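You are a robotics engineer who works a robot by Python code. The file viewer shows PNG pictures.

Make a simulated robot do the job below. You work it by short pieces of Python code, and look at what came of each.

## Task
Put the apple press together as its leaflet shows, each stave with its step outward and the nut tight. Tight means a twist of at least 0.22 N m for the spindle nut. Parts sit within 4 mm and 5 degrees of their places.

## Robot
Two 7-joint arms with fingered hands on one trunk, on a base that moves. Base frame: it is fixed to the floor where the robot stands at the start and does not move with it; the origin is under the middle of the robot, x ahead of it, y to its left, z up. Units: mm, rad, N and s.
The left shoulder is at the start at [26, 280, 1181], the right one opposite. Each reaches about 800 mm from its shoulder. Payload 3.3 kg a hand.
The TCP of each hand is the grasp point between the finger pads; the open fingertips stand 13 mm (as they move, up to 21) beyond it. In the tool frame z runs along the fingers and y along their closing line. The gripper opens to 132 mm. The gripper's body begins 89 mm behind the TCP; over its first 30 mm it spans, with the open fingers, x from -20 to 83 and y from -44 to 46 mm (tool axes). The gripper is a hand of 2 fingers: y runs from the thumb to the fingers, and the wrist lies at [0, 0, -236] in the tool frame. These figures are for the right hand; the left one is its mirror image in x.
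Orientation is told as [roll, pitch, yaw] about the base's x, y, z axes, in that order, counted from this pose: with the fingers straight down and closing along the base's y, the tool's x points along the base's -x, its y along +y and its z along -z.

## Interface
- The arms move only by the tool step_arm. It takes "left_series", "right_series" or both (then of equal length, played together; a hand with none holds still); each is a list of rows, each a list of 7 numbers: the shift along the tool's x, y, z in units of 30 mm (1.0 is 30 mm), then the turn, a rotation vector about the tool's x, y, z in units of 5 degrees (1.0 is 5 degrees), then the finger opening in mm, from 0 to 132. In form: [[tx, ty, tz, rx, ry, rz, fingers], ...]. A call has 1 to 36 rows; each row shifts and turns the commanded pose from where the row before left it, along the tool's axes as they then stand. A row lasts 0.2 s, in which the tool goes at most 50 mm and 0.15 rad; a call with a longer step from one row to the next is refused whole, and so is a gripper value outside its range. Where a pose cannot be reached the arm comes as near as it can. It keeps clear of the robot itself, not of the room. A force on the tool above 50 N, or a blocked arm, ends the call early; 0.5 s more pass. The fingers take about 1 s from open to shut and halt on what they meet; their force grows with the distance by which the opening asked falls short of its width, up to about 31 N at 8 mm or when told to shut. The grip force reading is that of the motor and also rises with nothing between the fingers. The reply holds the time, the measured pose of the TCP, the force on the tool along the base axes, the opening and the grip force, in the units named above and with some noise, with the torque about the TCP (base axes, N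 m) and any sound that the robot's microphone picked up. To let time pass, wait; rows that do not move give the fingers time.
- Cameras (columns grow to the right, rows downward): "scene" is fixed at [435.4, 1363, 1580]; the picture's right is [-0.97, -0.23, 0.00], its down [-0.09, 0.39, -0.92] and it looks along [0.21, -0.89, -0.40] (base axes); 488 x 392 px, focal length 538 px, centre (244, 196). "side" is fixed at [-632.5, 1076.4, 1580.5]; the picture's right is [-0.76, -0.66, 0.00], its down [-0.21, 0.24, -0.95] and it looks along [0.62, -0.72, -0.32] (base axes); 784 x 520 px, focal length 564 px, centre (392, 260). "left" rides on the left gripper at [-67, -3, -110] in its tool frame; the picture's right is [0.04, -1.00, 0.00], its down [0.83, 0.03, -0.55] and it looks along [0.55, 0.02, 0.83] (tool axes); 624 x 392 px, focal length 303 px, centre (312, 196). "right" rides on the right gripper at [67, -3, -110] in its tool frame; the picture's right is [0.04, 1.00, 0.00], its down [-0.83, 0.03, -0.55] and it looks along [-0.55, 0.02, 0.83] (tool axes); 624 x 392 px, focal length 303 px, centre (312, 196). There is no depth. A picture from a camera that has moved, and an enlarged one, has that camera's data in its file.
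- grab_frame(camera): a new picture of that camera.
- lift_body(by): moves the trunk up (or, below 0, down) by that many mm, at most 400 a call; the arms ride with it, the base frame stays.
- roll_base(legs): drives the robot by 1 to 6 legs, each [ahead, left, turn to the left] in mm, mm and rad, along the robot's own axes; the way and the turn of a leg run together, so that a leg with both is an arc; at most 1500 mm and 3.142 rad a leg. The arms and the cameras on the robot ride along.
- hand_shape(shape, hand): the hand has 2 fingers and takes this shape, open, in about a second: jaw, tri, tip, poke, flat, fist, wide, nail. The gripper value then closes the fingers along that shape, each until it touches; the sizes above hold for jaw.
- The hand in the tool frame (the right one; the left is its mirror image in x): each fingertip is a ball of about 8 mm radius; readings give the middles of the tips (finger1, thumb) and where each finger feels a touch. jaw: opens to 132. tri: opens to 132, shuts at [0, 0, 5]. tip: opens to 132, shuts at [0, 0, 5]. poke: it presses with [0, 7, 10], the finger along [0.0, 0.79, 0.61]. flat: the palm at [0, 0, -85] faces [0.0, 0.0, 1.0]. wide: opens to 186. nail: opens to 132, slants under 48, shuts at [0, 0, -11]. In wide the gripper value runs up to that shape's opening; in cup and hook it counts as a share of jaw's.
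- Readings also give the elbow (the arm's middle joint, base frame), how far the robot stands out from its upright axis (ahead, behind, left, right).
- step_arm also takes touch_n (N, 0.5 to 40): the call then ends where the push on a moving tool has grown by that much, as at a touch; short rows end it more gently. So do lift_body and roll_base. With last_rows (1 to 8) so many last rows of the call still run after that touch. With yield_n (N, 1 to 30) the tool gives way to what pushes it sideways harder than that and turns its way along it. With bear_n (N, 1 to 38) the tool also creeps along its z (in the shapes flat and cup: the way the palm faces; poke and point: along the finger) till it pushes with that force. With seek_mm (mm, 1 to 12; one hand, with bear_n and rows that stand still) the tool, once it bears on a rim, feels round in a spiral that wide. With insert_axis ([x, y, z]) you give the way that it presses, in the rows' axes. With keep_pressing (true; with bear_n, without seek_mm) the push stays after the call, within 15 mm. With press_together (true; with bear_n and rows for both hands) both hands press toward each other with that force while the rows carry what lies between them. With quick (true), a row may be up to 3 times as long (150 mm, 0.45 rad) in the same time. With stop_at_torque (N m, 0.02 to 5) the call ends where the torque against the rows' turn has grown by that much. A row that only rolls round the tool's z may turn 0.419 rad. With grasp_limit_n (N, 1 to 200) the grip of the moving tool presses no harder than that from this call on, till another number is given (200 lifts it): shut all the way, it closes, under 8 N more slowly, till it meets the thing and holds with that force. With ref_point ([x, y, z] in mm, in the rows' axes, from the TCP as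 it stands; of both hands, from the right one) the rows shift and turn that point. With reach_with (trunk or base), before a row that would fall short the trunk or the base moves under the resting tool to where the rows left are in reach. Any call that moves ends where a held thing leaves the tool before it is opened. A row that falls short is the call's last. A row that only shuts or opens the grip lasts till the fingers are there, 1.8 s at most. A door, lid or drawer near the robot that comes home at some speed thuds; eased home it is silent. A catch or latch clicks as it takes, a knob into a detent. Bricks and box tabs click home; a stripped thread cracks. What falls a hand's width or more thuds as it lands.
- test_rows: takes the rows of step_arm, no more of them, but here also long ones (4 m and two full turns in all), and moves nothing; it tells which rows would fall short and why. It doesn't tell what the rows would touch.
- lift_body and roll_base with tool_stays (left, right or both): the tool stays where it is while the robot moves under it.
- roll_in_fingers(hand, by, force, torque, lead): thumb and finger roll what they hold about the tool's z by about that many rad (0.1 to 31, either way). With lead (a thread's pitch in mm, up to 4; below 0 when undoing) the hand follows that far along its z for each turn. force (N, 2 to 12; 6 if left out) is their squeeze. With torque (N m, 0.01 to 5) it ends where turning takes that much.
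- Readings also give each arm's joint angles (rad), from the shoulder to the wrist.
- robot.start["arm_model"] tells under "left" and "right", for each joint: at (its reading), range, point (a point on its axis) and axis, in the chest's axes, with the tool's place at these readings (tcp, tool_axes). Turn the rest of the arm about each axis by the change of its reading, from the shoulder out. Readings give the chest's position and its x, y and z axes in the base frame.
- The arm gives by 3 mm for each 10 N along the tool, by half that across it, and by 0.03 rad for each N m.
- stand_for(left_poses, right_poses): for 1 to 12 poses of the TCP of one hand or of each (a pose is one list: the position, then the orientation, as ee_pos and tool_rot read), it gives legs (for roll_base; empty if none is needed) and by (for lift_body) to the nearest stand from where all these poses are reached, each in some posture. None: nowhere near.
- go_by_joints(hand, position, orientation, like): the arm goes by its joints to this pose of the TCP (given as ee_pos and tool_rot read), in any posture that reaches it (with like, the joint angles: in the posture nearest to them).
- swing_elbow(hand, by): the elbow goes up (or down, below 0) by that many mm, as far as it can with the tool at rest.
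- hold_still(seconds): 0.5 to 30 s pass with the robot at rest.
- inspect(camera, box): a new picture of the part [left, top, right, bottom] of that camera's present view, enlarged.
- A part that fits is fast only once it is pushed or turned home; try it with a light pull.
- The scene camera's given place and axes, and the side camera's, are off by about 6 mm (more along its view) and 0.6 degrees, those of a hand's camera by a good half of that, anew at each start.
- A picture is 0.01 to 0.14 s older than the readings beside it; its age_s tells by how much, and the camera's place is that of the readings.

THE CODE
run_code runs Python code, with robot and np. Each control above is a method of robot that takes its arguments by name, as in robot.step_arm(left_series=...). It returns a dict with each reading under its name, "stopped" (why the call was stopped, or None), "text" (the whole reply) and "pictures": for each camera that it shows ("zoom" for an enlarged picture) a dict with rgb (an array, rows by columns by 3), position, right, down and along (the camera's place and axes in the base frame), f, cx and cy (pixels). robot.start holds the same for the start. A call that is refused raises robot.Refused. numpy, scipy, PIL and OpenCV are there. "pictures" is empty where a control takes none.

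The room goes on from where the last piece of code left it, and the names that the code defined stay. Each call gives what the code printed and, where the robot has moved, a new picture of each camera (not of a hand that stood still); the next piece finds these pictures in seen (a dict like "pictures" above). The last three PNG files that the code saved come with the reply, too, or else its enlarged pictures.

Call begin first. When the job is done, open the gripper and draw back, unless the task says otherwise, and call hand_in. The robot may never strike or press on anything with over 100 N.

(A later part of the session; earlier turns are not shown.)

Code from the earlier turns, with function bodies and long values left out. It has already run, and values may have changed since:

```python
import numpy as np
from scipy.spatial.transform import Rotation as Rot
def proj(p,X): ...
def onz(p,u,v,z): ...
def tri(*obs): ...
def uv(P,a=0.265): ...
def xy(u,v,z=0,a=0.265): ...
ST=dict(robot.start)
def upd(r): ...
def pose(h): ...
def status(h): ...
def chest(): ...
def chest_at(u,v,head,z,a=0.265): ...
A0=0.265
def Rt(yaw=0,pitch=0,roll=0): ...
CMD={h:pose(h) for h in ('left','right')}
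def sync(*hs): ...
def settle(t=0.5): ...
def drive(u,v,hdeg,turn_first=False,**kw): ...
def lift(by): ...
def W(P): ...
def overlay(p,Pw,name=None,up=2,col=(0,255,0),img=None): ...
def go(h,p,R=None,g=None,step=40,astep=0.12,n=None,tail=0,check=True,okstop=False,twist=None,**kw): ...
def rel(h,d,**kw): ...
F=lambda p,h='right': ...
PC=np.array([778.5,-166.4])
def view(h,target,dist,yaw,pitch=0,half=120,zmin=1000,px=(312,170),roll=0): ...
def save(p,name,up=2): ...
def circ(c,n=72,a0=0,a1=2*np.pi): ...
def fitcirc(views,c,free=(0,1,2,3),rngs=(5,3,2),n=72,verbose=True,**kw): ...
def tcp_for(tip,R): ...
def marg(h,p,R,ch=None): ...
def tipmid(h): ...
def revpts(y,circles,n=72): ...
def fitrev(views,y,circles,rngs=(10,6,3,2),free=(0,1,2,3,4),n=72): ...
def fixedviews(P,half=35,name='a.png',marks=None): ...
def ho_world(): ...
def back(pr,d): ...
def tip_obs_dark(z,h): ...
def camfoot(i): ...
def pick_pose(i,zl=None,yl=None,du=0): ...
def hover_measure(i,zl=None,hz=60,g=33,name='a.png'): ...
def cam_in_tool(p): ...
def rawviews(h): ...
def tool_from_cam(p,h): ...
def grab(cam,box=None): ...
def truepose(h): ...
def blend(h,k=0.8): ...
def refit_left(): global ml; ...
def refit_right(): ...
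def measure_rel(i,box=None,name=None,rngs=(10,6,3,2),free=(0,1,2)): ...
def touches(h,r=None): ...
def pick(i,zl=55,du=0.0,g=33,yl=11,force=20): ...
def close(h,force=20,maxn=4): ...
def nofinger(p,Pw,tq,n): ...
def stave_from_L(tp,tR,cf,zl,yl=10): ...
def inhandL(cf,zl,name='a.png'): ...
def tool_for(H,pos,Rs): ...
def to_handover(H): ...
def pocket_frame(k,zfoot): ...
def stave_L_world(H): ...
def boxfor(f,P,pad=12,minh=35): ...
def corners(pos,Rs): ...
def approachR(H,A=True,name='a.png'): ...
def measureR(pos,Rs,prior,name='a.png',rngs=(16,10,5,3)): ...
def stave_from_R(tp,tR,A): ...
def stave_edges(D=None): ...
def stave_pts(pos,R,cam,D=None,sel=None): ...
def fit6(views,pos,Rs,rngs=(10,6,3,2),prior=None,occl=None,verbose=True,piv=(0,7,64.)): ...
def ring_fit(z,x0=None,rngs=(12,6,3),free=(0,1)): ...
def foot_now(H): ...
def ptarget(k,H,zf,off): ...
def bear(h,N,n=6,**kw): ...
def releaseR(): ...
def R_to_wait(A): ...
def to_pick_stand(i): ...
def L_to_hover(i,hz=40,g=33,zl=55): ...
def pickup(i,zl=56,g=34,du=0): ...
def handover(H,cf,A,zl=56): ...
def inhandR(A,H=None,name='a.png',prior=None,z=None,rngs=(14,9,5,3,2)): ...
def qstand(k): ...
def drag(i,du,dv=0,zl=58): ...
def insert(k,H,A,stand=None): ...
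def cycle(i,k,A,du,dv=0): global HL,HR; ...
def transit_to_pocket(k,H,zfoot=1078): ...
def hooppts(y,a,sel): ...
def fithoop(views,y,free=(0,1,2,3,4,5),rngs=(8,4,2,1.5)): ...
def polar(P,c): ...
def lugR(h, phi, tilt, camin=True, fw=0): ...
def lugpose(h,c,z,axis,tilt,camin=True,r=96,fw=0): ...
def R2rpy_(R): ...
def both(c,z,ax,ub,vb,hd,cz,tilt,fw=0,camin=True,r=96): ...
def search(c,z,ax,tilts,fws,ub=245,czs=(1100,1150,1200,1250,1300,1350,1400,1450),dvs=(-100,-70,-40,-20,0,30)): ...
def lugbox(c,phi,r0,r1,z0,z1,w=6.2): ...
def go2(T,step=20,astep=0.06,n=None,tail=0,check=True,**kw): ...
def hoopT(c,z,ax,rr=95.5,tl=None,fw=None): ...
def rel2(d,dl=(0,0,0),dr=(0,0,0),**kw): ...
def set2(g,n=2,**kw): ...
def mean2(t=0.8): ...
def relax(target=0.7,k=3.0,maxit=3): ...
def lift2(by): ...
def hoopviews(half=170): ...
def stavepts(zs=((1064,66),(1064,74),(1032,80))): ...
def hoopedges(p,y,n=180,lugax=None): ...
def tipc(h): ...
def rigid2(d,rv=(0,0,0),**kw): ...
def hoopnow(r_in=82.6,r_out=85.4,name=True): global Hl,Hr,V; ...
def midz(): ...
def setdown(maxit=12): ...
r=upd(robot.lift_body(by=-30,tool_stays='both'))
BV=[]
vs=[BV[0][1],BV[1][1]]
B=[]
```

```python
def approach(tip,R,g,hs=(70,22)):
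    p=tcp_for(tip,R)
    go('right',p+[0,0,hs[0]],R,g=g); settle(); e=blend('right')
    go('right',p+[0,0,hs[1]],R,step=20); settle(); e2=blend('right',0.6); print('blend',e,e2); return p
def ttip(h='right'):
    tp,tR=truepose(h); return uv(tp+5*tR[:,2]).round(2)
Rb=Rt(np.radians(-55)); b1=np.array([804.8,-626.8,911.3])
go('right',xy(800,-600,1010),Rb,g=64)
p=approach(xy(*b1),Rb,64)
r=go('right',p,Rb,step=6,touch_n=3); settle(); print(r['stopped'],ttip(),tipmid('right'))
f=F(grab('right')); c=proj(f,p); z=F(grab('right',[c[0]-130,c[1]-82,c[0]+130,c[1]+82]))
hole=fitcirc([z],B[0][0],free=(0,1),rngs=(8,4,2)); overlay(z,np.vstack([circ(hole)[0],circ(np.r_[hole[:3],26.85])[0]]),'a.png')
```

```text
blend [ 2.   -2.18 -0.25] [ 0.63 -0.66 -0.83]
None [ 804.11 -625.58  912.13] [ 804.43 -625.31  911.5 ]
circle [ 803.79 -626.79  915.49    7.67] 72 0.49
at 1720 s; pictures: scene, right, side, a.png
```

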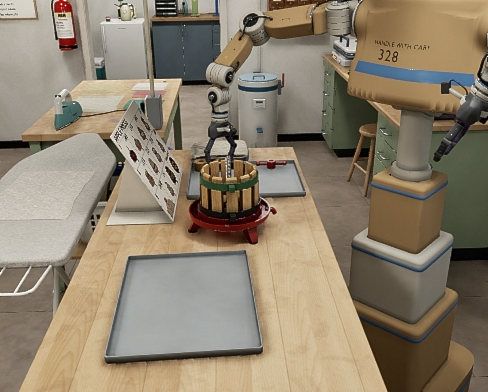

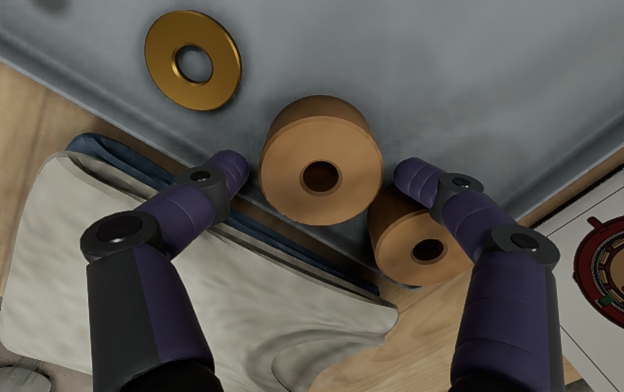

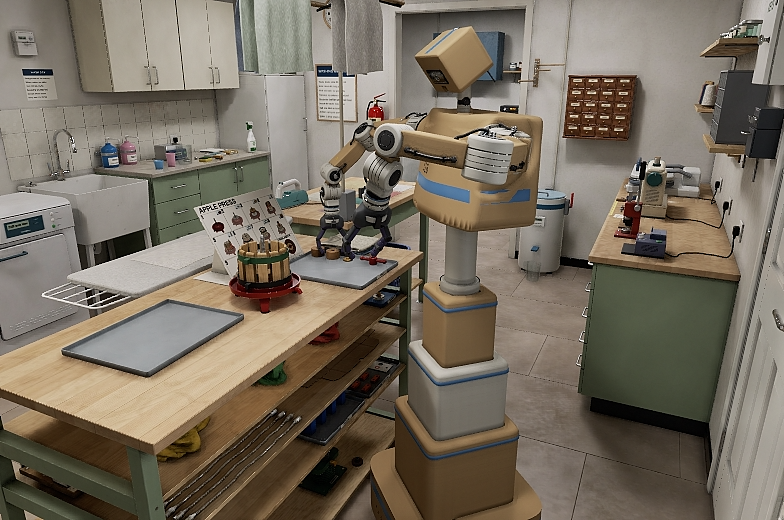

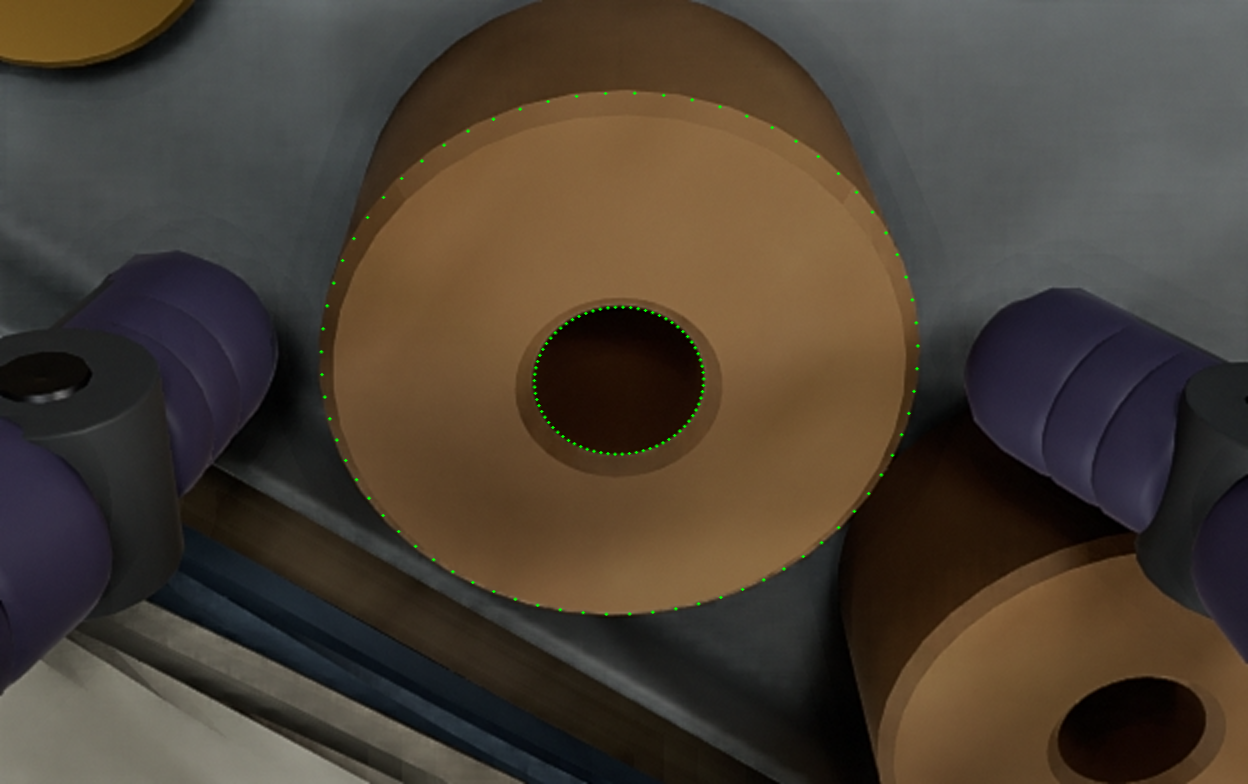

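```python
rel('right',[-0.3,-1.1,-1.1]); close('right',12)
rel('right',[0,0,25],step=6); r=settle(1); print(r['right_mean force'],ST['right_width'])
rel('right',[0,30,90],step=25); settle()
def inhand(circles,z0,box=130,name='a.png',free=(0,1,2,3,4),rngs=(8,4,2,1.5)):
    f=F(grab('right')); c=proj(f,pose('right')[0]); zz=grab('right',[c[0]-box,c[1]-box*0.63,c[0]+box,c[1]+box*0.63]); tp,tR=zz['tool']; z=F(zz)
    t=uv(tp+5*tR[:,2]); y=fitrev([z],[t[0],t[1],t[2]+z0,0,0],circles,rngs=rngs,free=free)
    overlay(z,revpts(y,circles)[0],name)
    off=tR.T@(W(y[:3])-tp); ax=tR.T@W(Rot.from_rotvec([y[3],y[4],0]).as_matrix()[:,2]); print('in tool',off.round(2),ax.round(3)); return off,ax
BC=[(0,7.67),(0,26.85)]
off,ax=inhand(BC,4.3)
```

```text
right closed w 45.8 gf 12.1 ['right_touch: [[1.5, 25.5, 5.0], [-1.5, -25.4, 4.9]]'] F [-0.1, 0.1, 0.1]
[0.0, 0.27, -0.58] 45.1
rev [ 804.56 -597.09 1031.31] [-0.11  0.41] 134 0.23
in tool [ 0.12  0.47 -0.19] [-0.    0.01 -1.  ]
at 1726 s; pictures: scene, right, side, a.png
```

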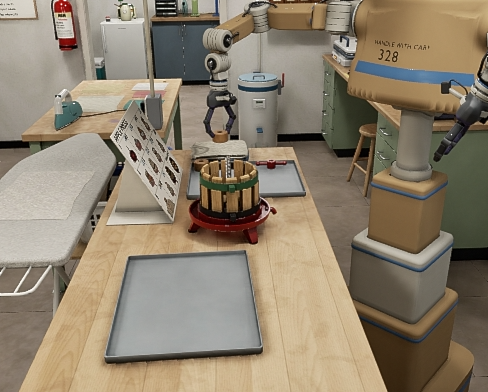

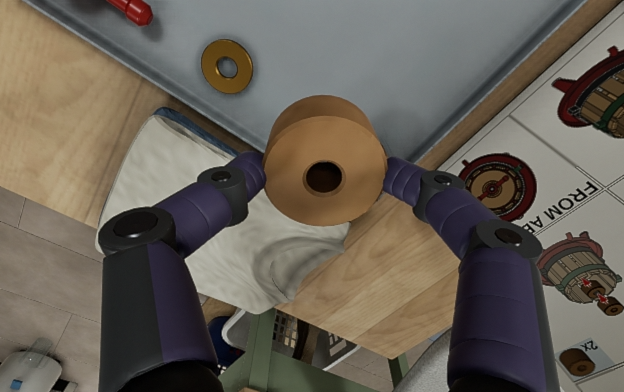

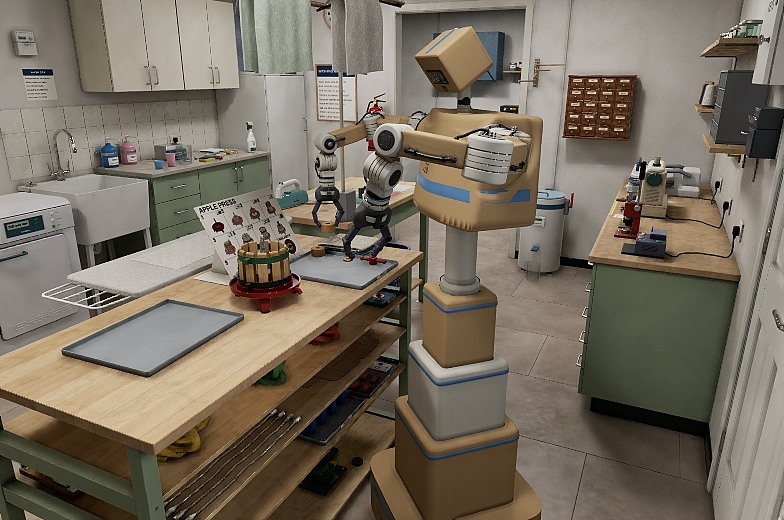

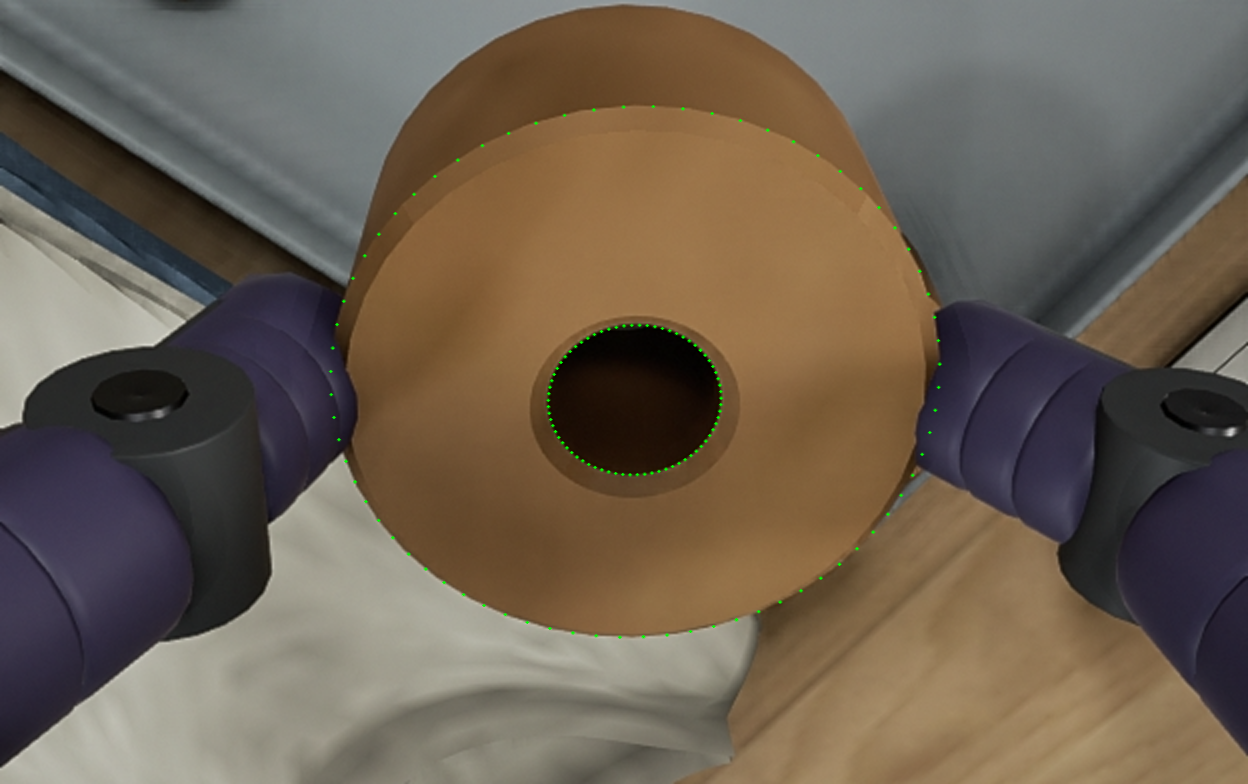

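```python
Rp=Rt(np.radians(-39.6))
go('right',xy(790,-597,1120),Rp,step=25); lift(30)
drive(196,-100,45); print(ttip(),marg('right',xy(*PC,1140),Rp),marg('right',xy(*PC,1040),Rp))
go('right',xy(*PC,1150),Rp,step=25); settle(); blend('right'); go('right',xy(*PC,1138),Rp); settle(); print(ttip()); status('right')
off,ax=inhand(BC,5.2,name='b.png')
o=fixedviews(xy(778,-166,1100),half=70,name='a.png')
```

```text
Traceback (most recent call last):
  File "code135", line 2, in <module>
    go('right',xy(790,-597,1120),Rp,step=25); lift(30)
    ~~^^^^^^^^^^^^^^^^^^^^^^^^^^^^^^^^^^^^^^
  File "code21", line 28, in go
    if 'every row is in reach' not in t: raise Abort(t)
                                         ^^^^^^^^^^^^^^
Abort: right hand would fall short: row 4 (row 4: joint 3, 5 at its end (1 is at the shoulder); short by 12.0 mm and 0.035 rad; another posture of the arm reaches the last pose; with reach_with the robot looks for a place from which the rows are in reach)
right fingertips at the last pose, as now bent (base frame): [[931.0, -340.0, 1115.0], [905.0, -396.0, 1115.0]]
at 1726 s; pictures: scene, side
```

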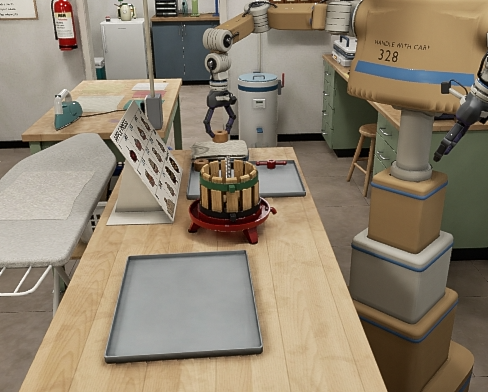

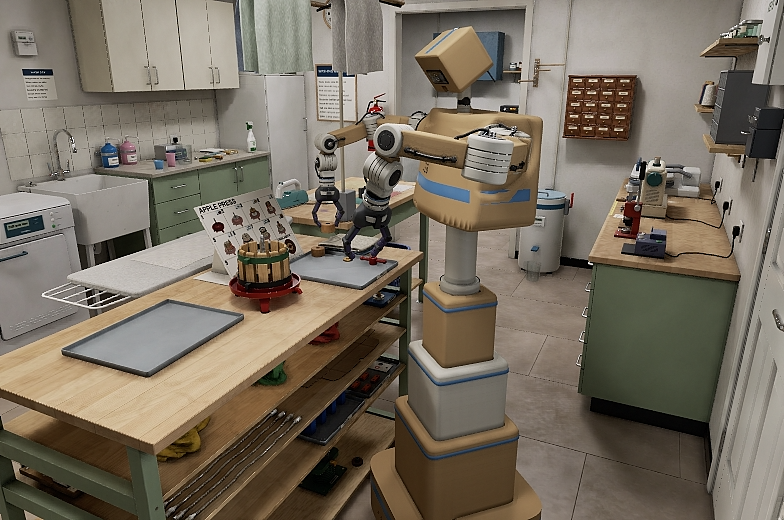

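```python
status('right'); print(ST['trunk travel left (down, up)'],chest()[0][2])
for st in ((196,-100,45),(196,-150,35),(196,-200,35),(196,-150,45),(196,-200,45),(196,-100,25),(196,-50,15)):
    ch=chest_at(st[0],st[1],A0+np.radians(st[2]),1465)
    print(st,[(lambda m:(None if m[0] is None else (float(m[0]),round(float(m[1][6]),1))))(marg('right',xy(*PC,z),Rp,ch)) for z in (1150,1100,1040)])
```

```text
right pos [ 931.9 -365.8 1030.9] rot [0.005, -0.001, -0.701] F [0.2, 0.1, -0.6] M [0.01, 0.04, 0.01] w 45.4 gf 11.8 q [ 1.67  1.43 -1.96  1.55 -1.27  0.01  1.88]
[-685.0, 76.0] 1401.8
(196, -100, 45) [(0.37, 2.9), (0.37, 3.0), (0.44, 2.0)]
(196, -150, 35) [(0.32, 2.0), (0.36, 2.0), (0.43, 1.9)]
(196, -200, 35) [(0.32, 2.0), (0.36, 2.0), (0.4, 1.9)]
(196, -150, 45) [(0.3, 3.1), (0.36, 2.1), (0.44, 2.1)]
(196, -200, 45) [(0.32, 2.2), (0.36, 2.2), (0.44, 2.1)]
(196, -100, 25) [(0.32, 1.9), (0.36, 1.8), (0.4, 1.7)]
(196, -50, 15) [(0.22, 0.5), (0.4, 0.4), (0.46, -0.0)]
at 1726 s; pictures: none, as the robot has not moved
```

```python
lift(62); go('right',xy(805,-560,1142),Rp,step=25); print(ttip())
drive(196,-170,45); print(ttip())
go('right',xy(*PC,1146),Rp,step=25); settle(); blend('right'); go('right',xy(*PC,1136),Rp); settle(); print(ttip()); status('right')
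off,ax=inhand(BC,5.2,name='b.png')
o=fixedviews(xy(778,-166,1100),half=70,name='a.png')
```

```text
[ 804.31 -560.01 1138.19]
base [ 199.36 -170.67   45.84]
[ 809.81 -335.88 1138.28]
[ 777.78 -165.48 1131.57]
right pos [ 793.7   42.9 1135.6] rot [-0.001, 0.002, -0.429] F [-0.2, -0.2, -0.4] M [-0.03, -0.01, 0.0] w 45.4 gf 11.9 q [ 1.77  0.86 -2.06  1.53 -1.24  0.14  2.15]
rev [ 778.01 -164.72 1136.97] [-0.49  0.49] 132 0.24
in tool [ 0.27  0.45 -0.15] [-0.    0.01 -1.  ]
at 1735 s; pictures: scene, right, left, side, b.png, a.png
```

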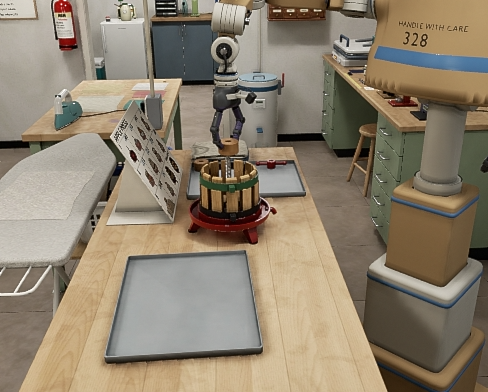

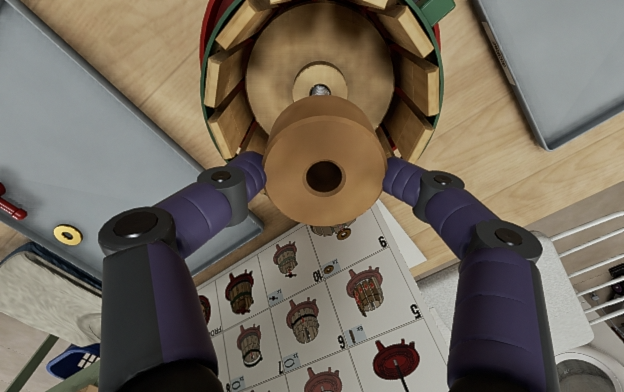

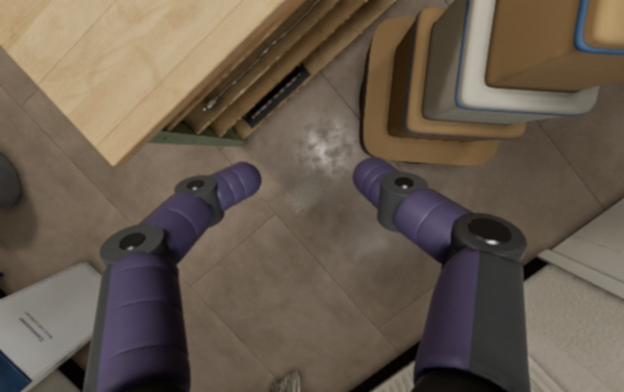

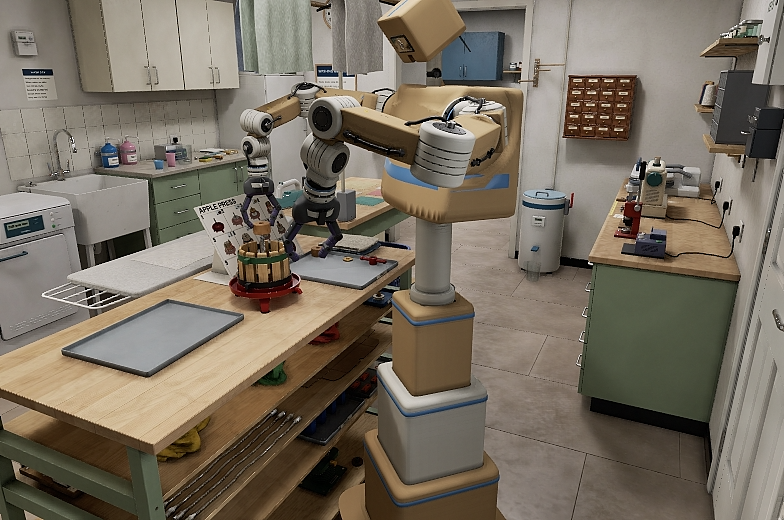

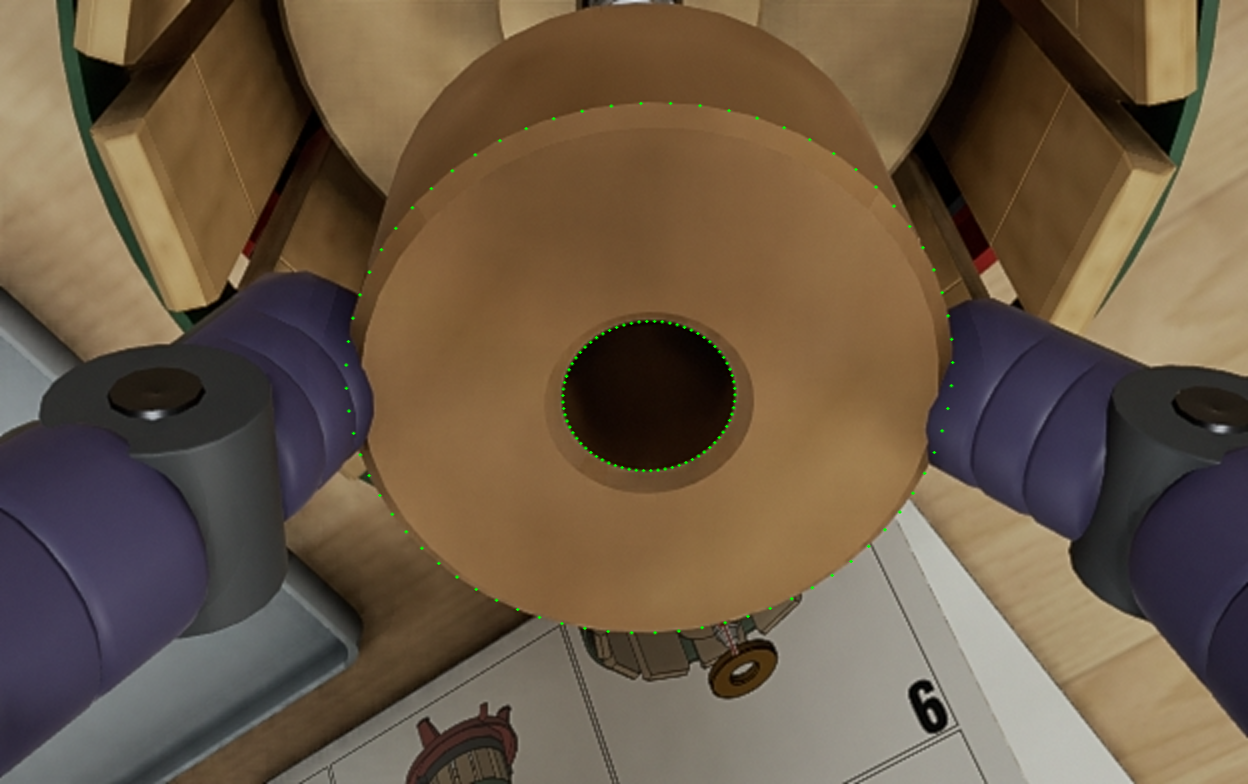

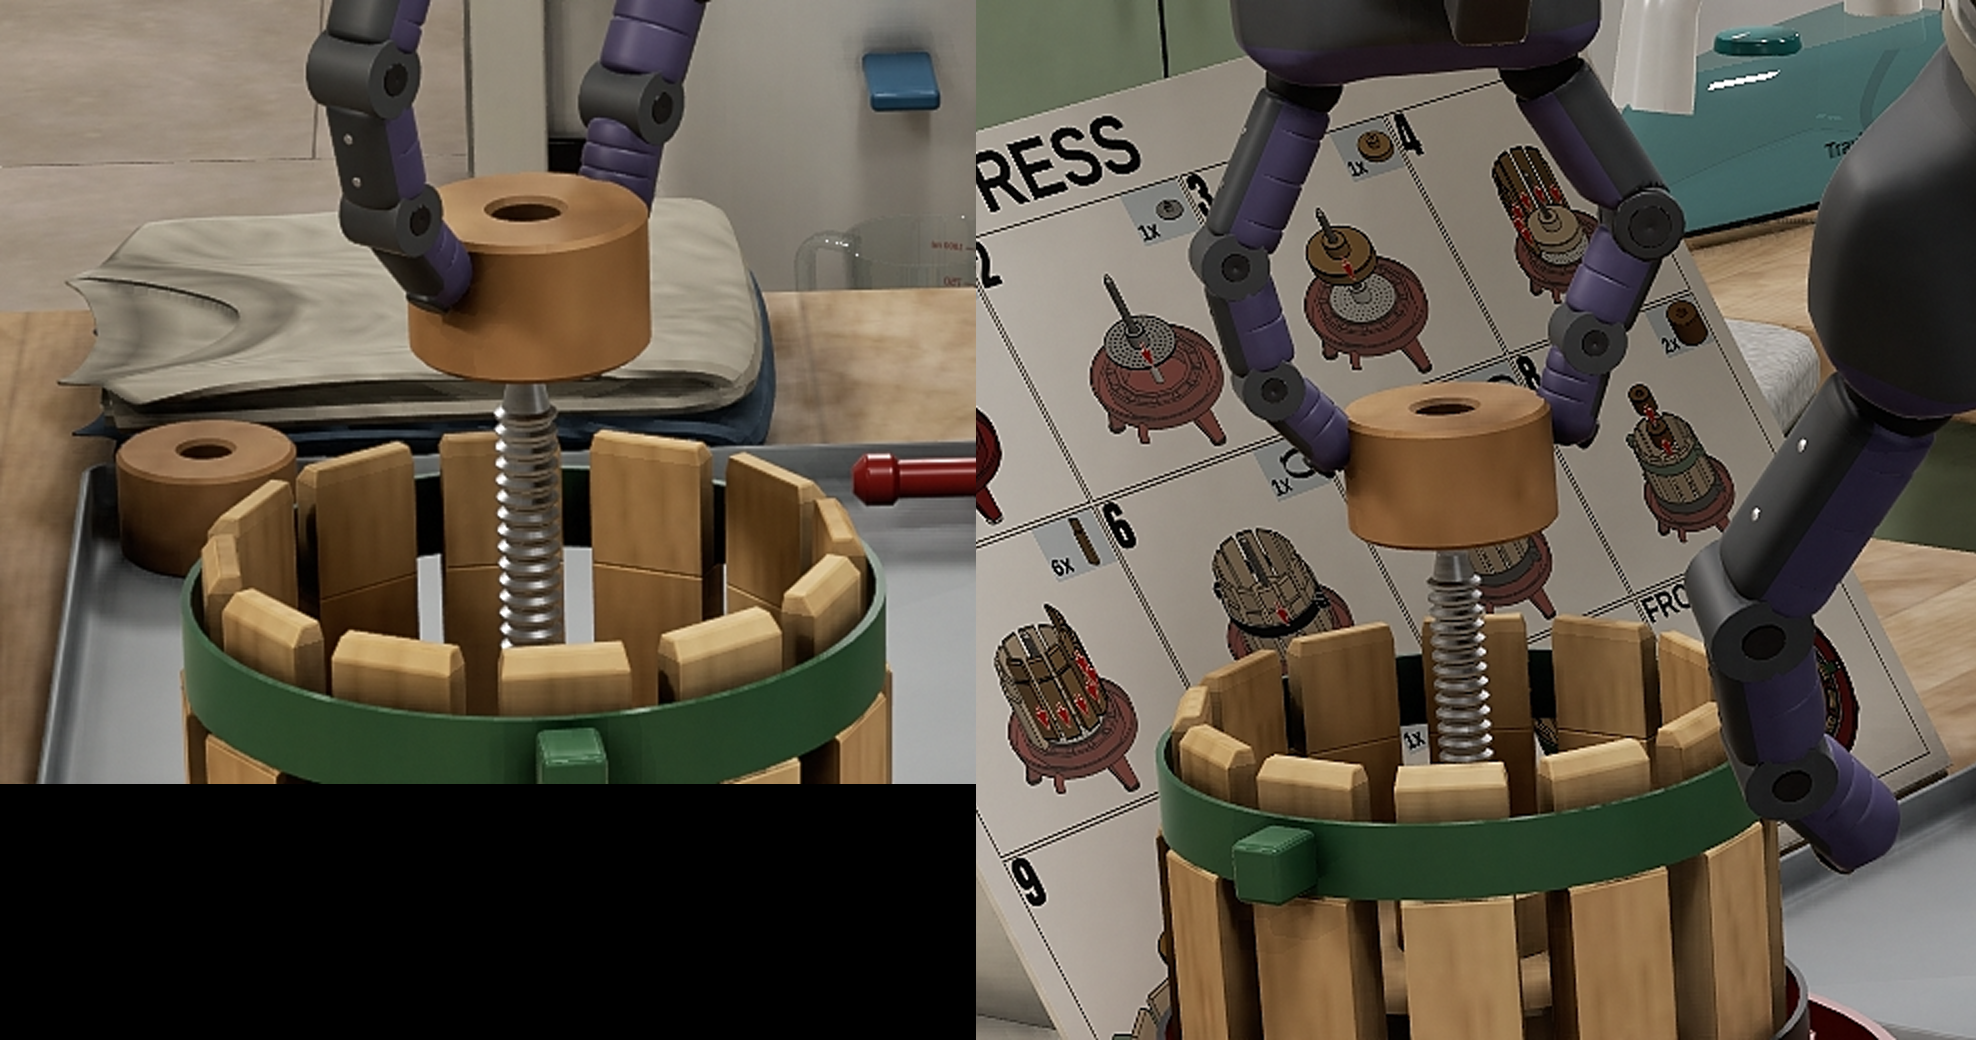

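```python
def mF(t=0.8,h='right'):
    r=settle(t); f=uv(np.array(r[h+'_mean force'])).round(2); print('F',f,'tip',ttip(h),'w',ST[h+'_width']); return f
rel('right',[0.7,-1.8,-4]); mF()
r=rel('right',[0,0,-22],step=1.5,touch_n=2); mF()
if not r['stopped']:
    r=rel('right',[0,0,-40],step=2.5,touch_n=2); mF()
o=fixedviews(xy(778,-166,1080),half=70,name='a.png')
```

```text
F [ 0.05 -0.26 -0.54] tip [ 778.36 -167.54 1127.41] w 45.4
F [-0.75  0.51 -0.09] tip [ 778.33 -167.63 1103.39] w 44.9
STOPPED: stopped in row 9 (right hand): the force on the tool changed by as much as was asked; the commanded pose now lies on the row's line, as far along as the tool got
F [-0.53  1.39 -1.01] tip [ 779.51 -168.05 1087.25] w 44.9
at 1744 s; pictures: scene, right, side, a.png
```

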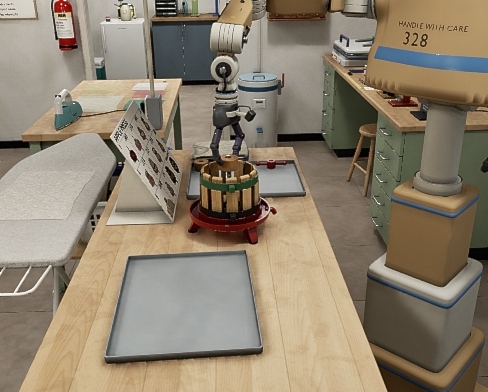

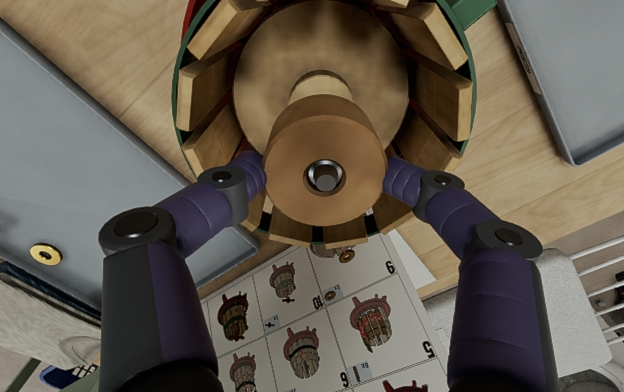

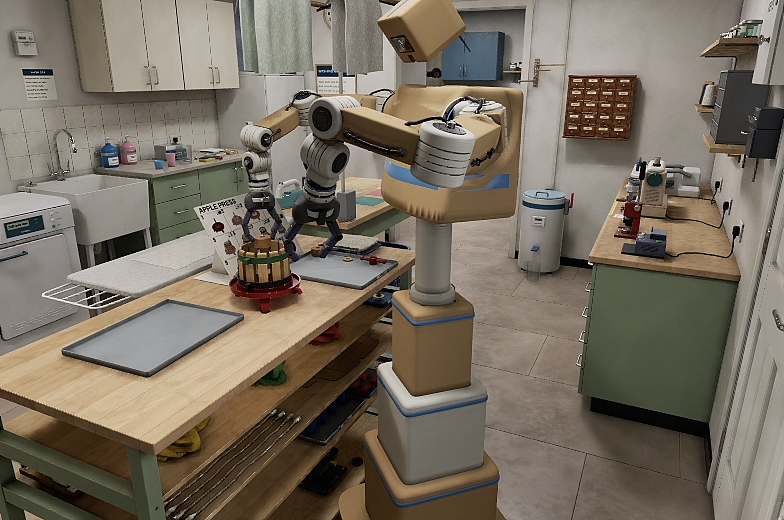

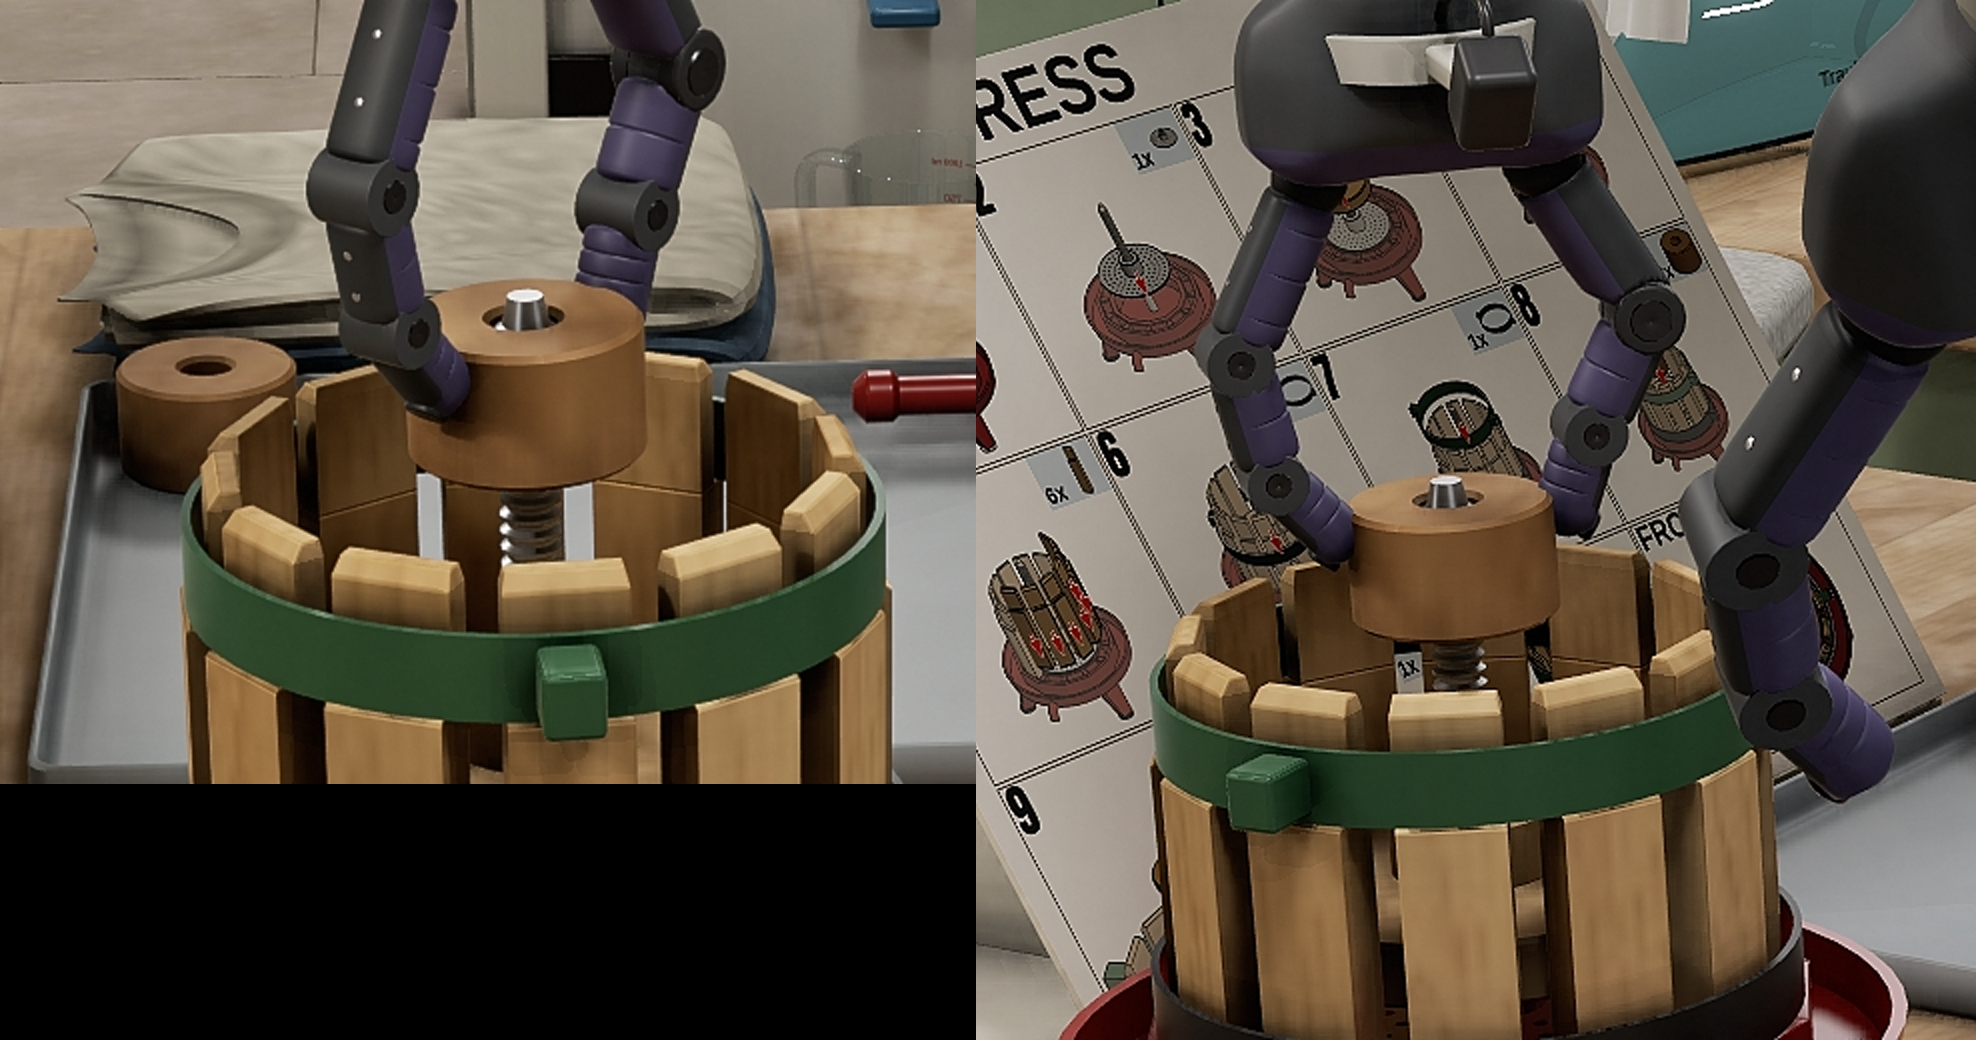

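```python
rel('right',[-0.8,1.5,0],n=1); f=mF()
for dz in (-20,-20):
    r=rel('right',[0,0,dz],step=2.5,touch_n=2.5); f=mF()
    if r['stopped']: break
    if np.hypot(f[0],f[1])>0.7: rel('right',np.r_[f[:2]/np.hypot(*f[:2])*0.8,0],n=1)
o=fixedviews(xy(778,-166,1060),half=70,name='a.png')
```

```text
F [ 0.09  0.37 -0.2 ] tip [ 778.6  -167.06 1086.05] w 45.1
F [-0.29  0.28 -0.66] tip [ 778.54 -166.61 1066.62] w 45.1
F [-0.13  0.33 -0.49] tip [ 778.87 -166.29 1045.76] w 45.1
at 1751 s; pictures: scene, right, side, a.png
```

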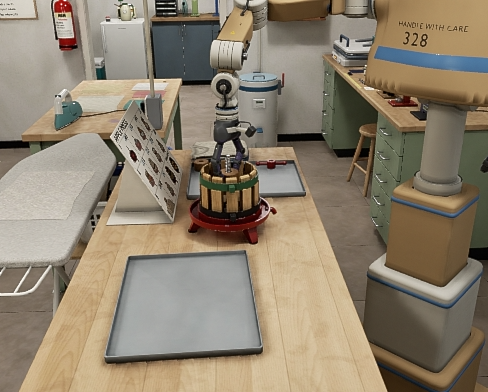

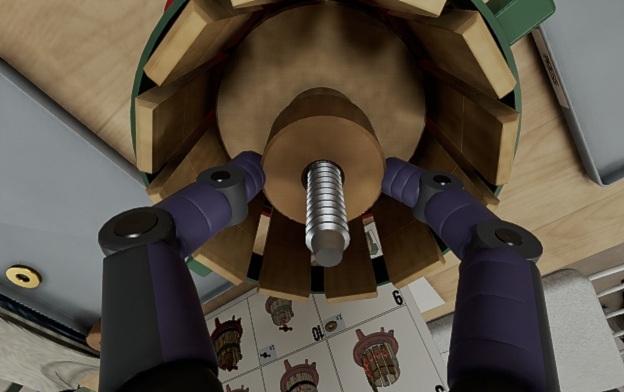

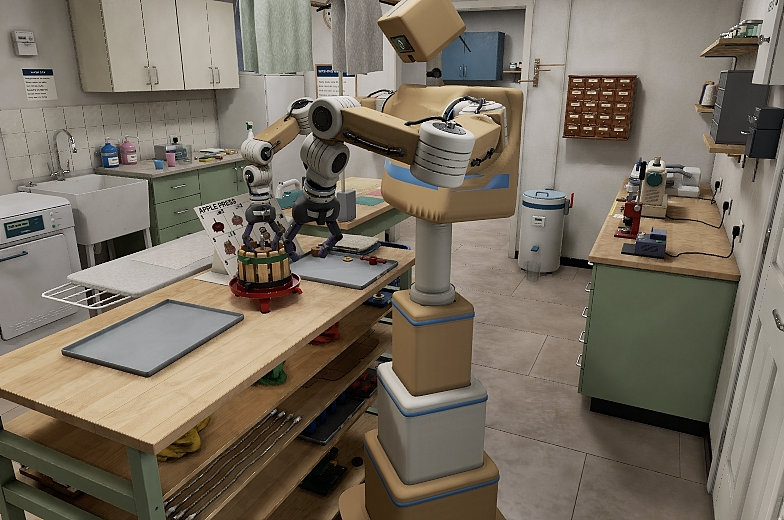

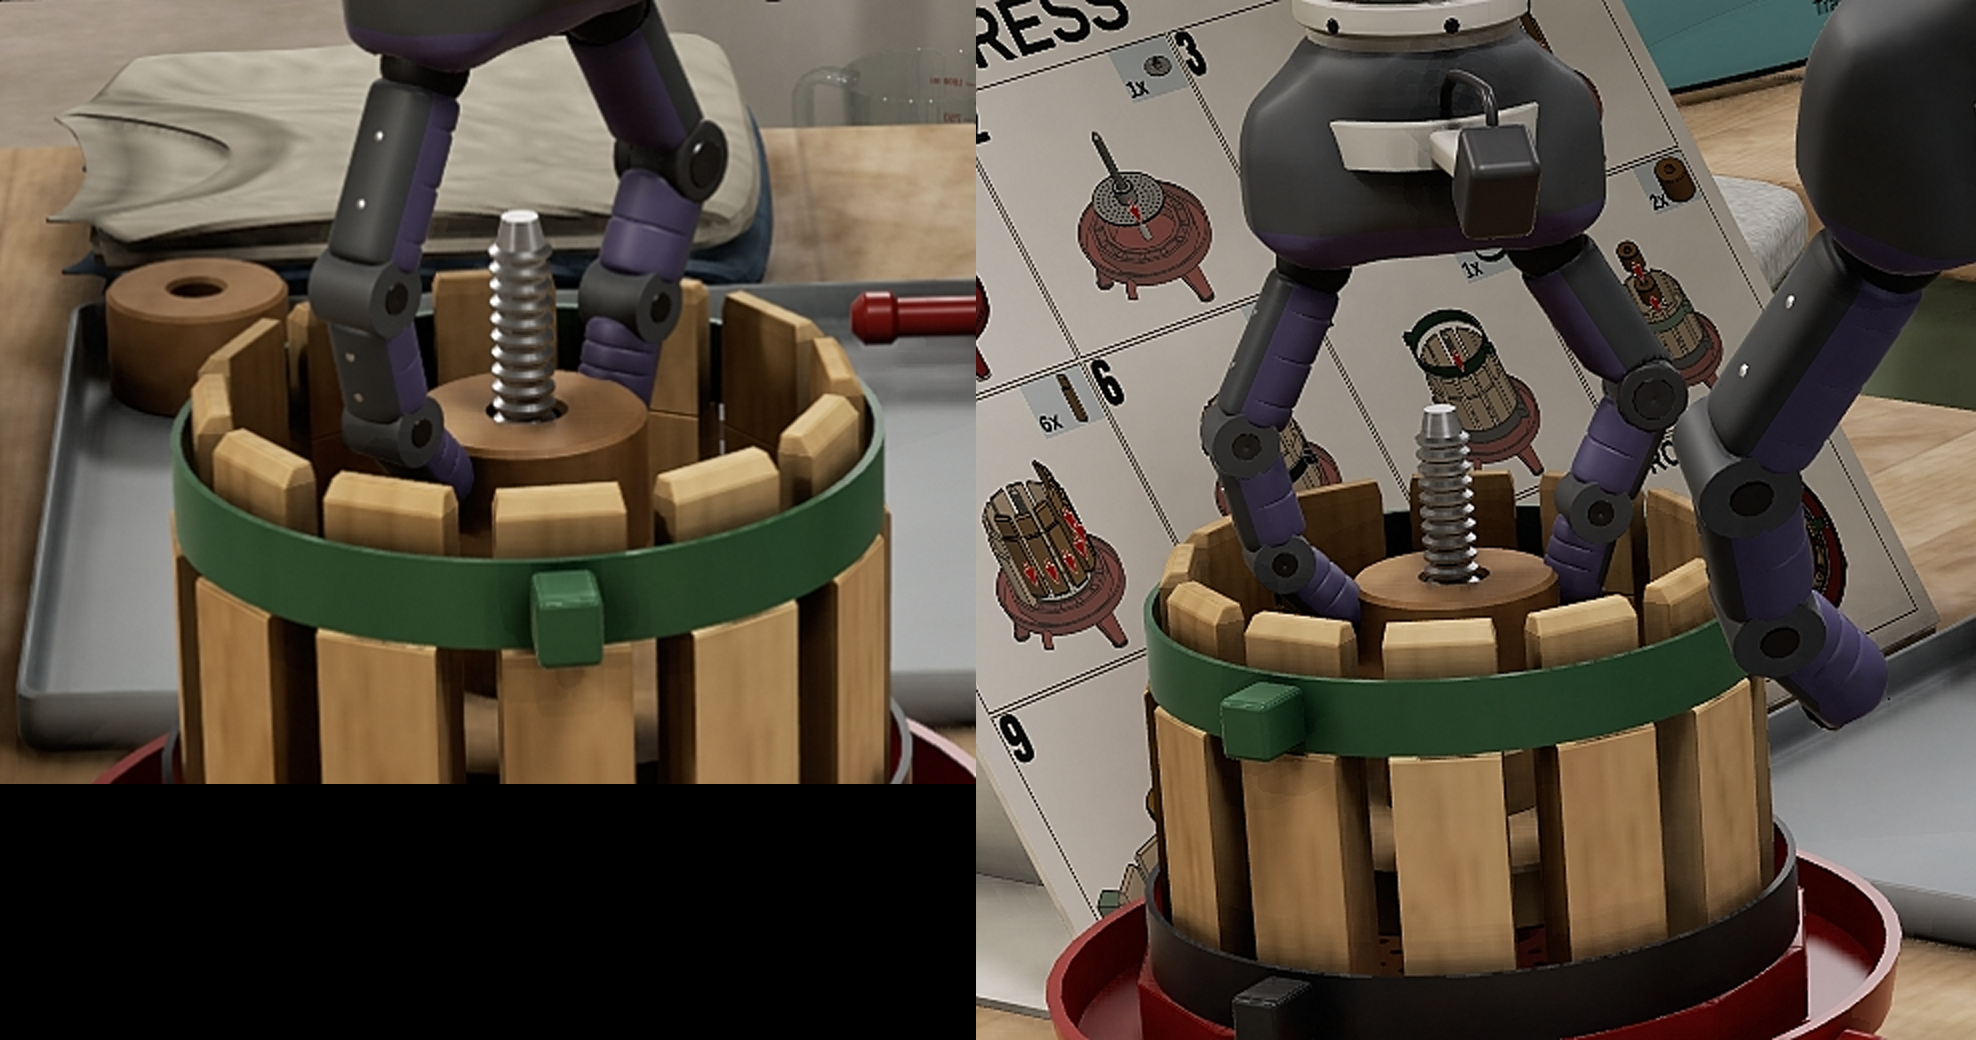

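```python
r=rel('right',[0,0,-18],step=1,touch_n=2); f=mF(); print(touches('right',r))
o=fixedviews(xy(778,-166,1060),half=70,name='a.png')
```

```text
STOPPED: stopped in row 16 (right hand): the force on the tool changed by as much as was asked; the commanded pose now lies on the row's line, as far along as the tool got
F [-0.2   0.31 -0.14] tip [ 779.74 -165.8  1034.18] w 45.5
['right_touch: [[1.3, 24.2, 5.2], [-1.3, -25.7, 5.7]]']
at 1755 s; pictures: scene, right, side, a.png
```

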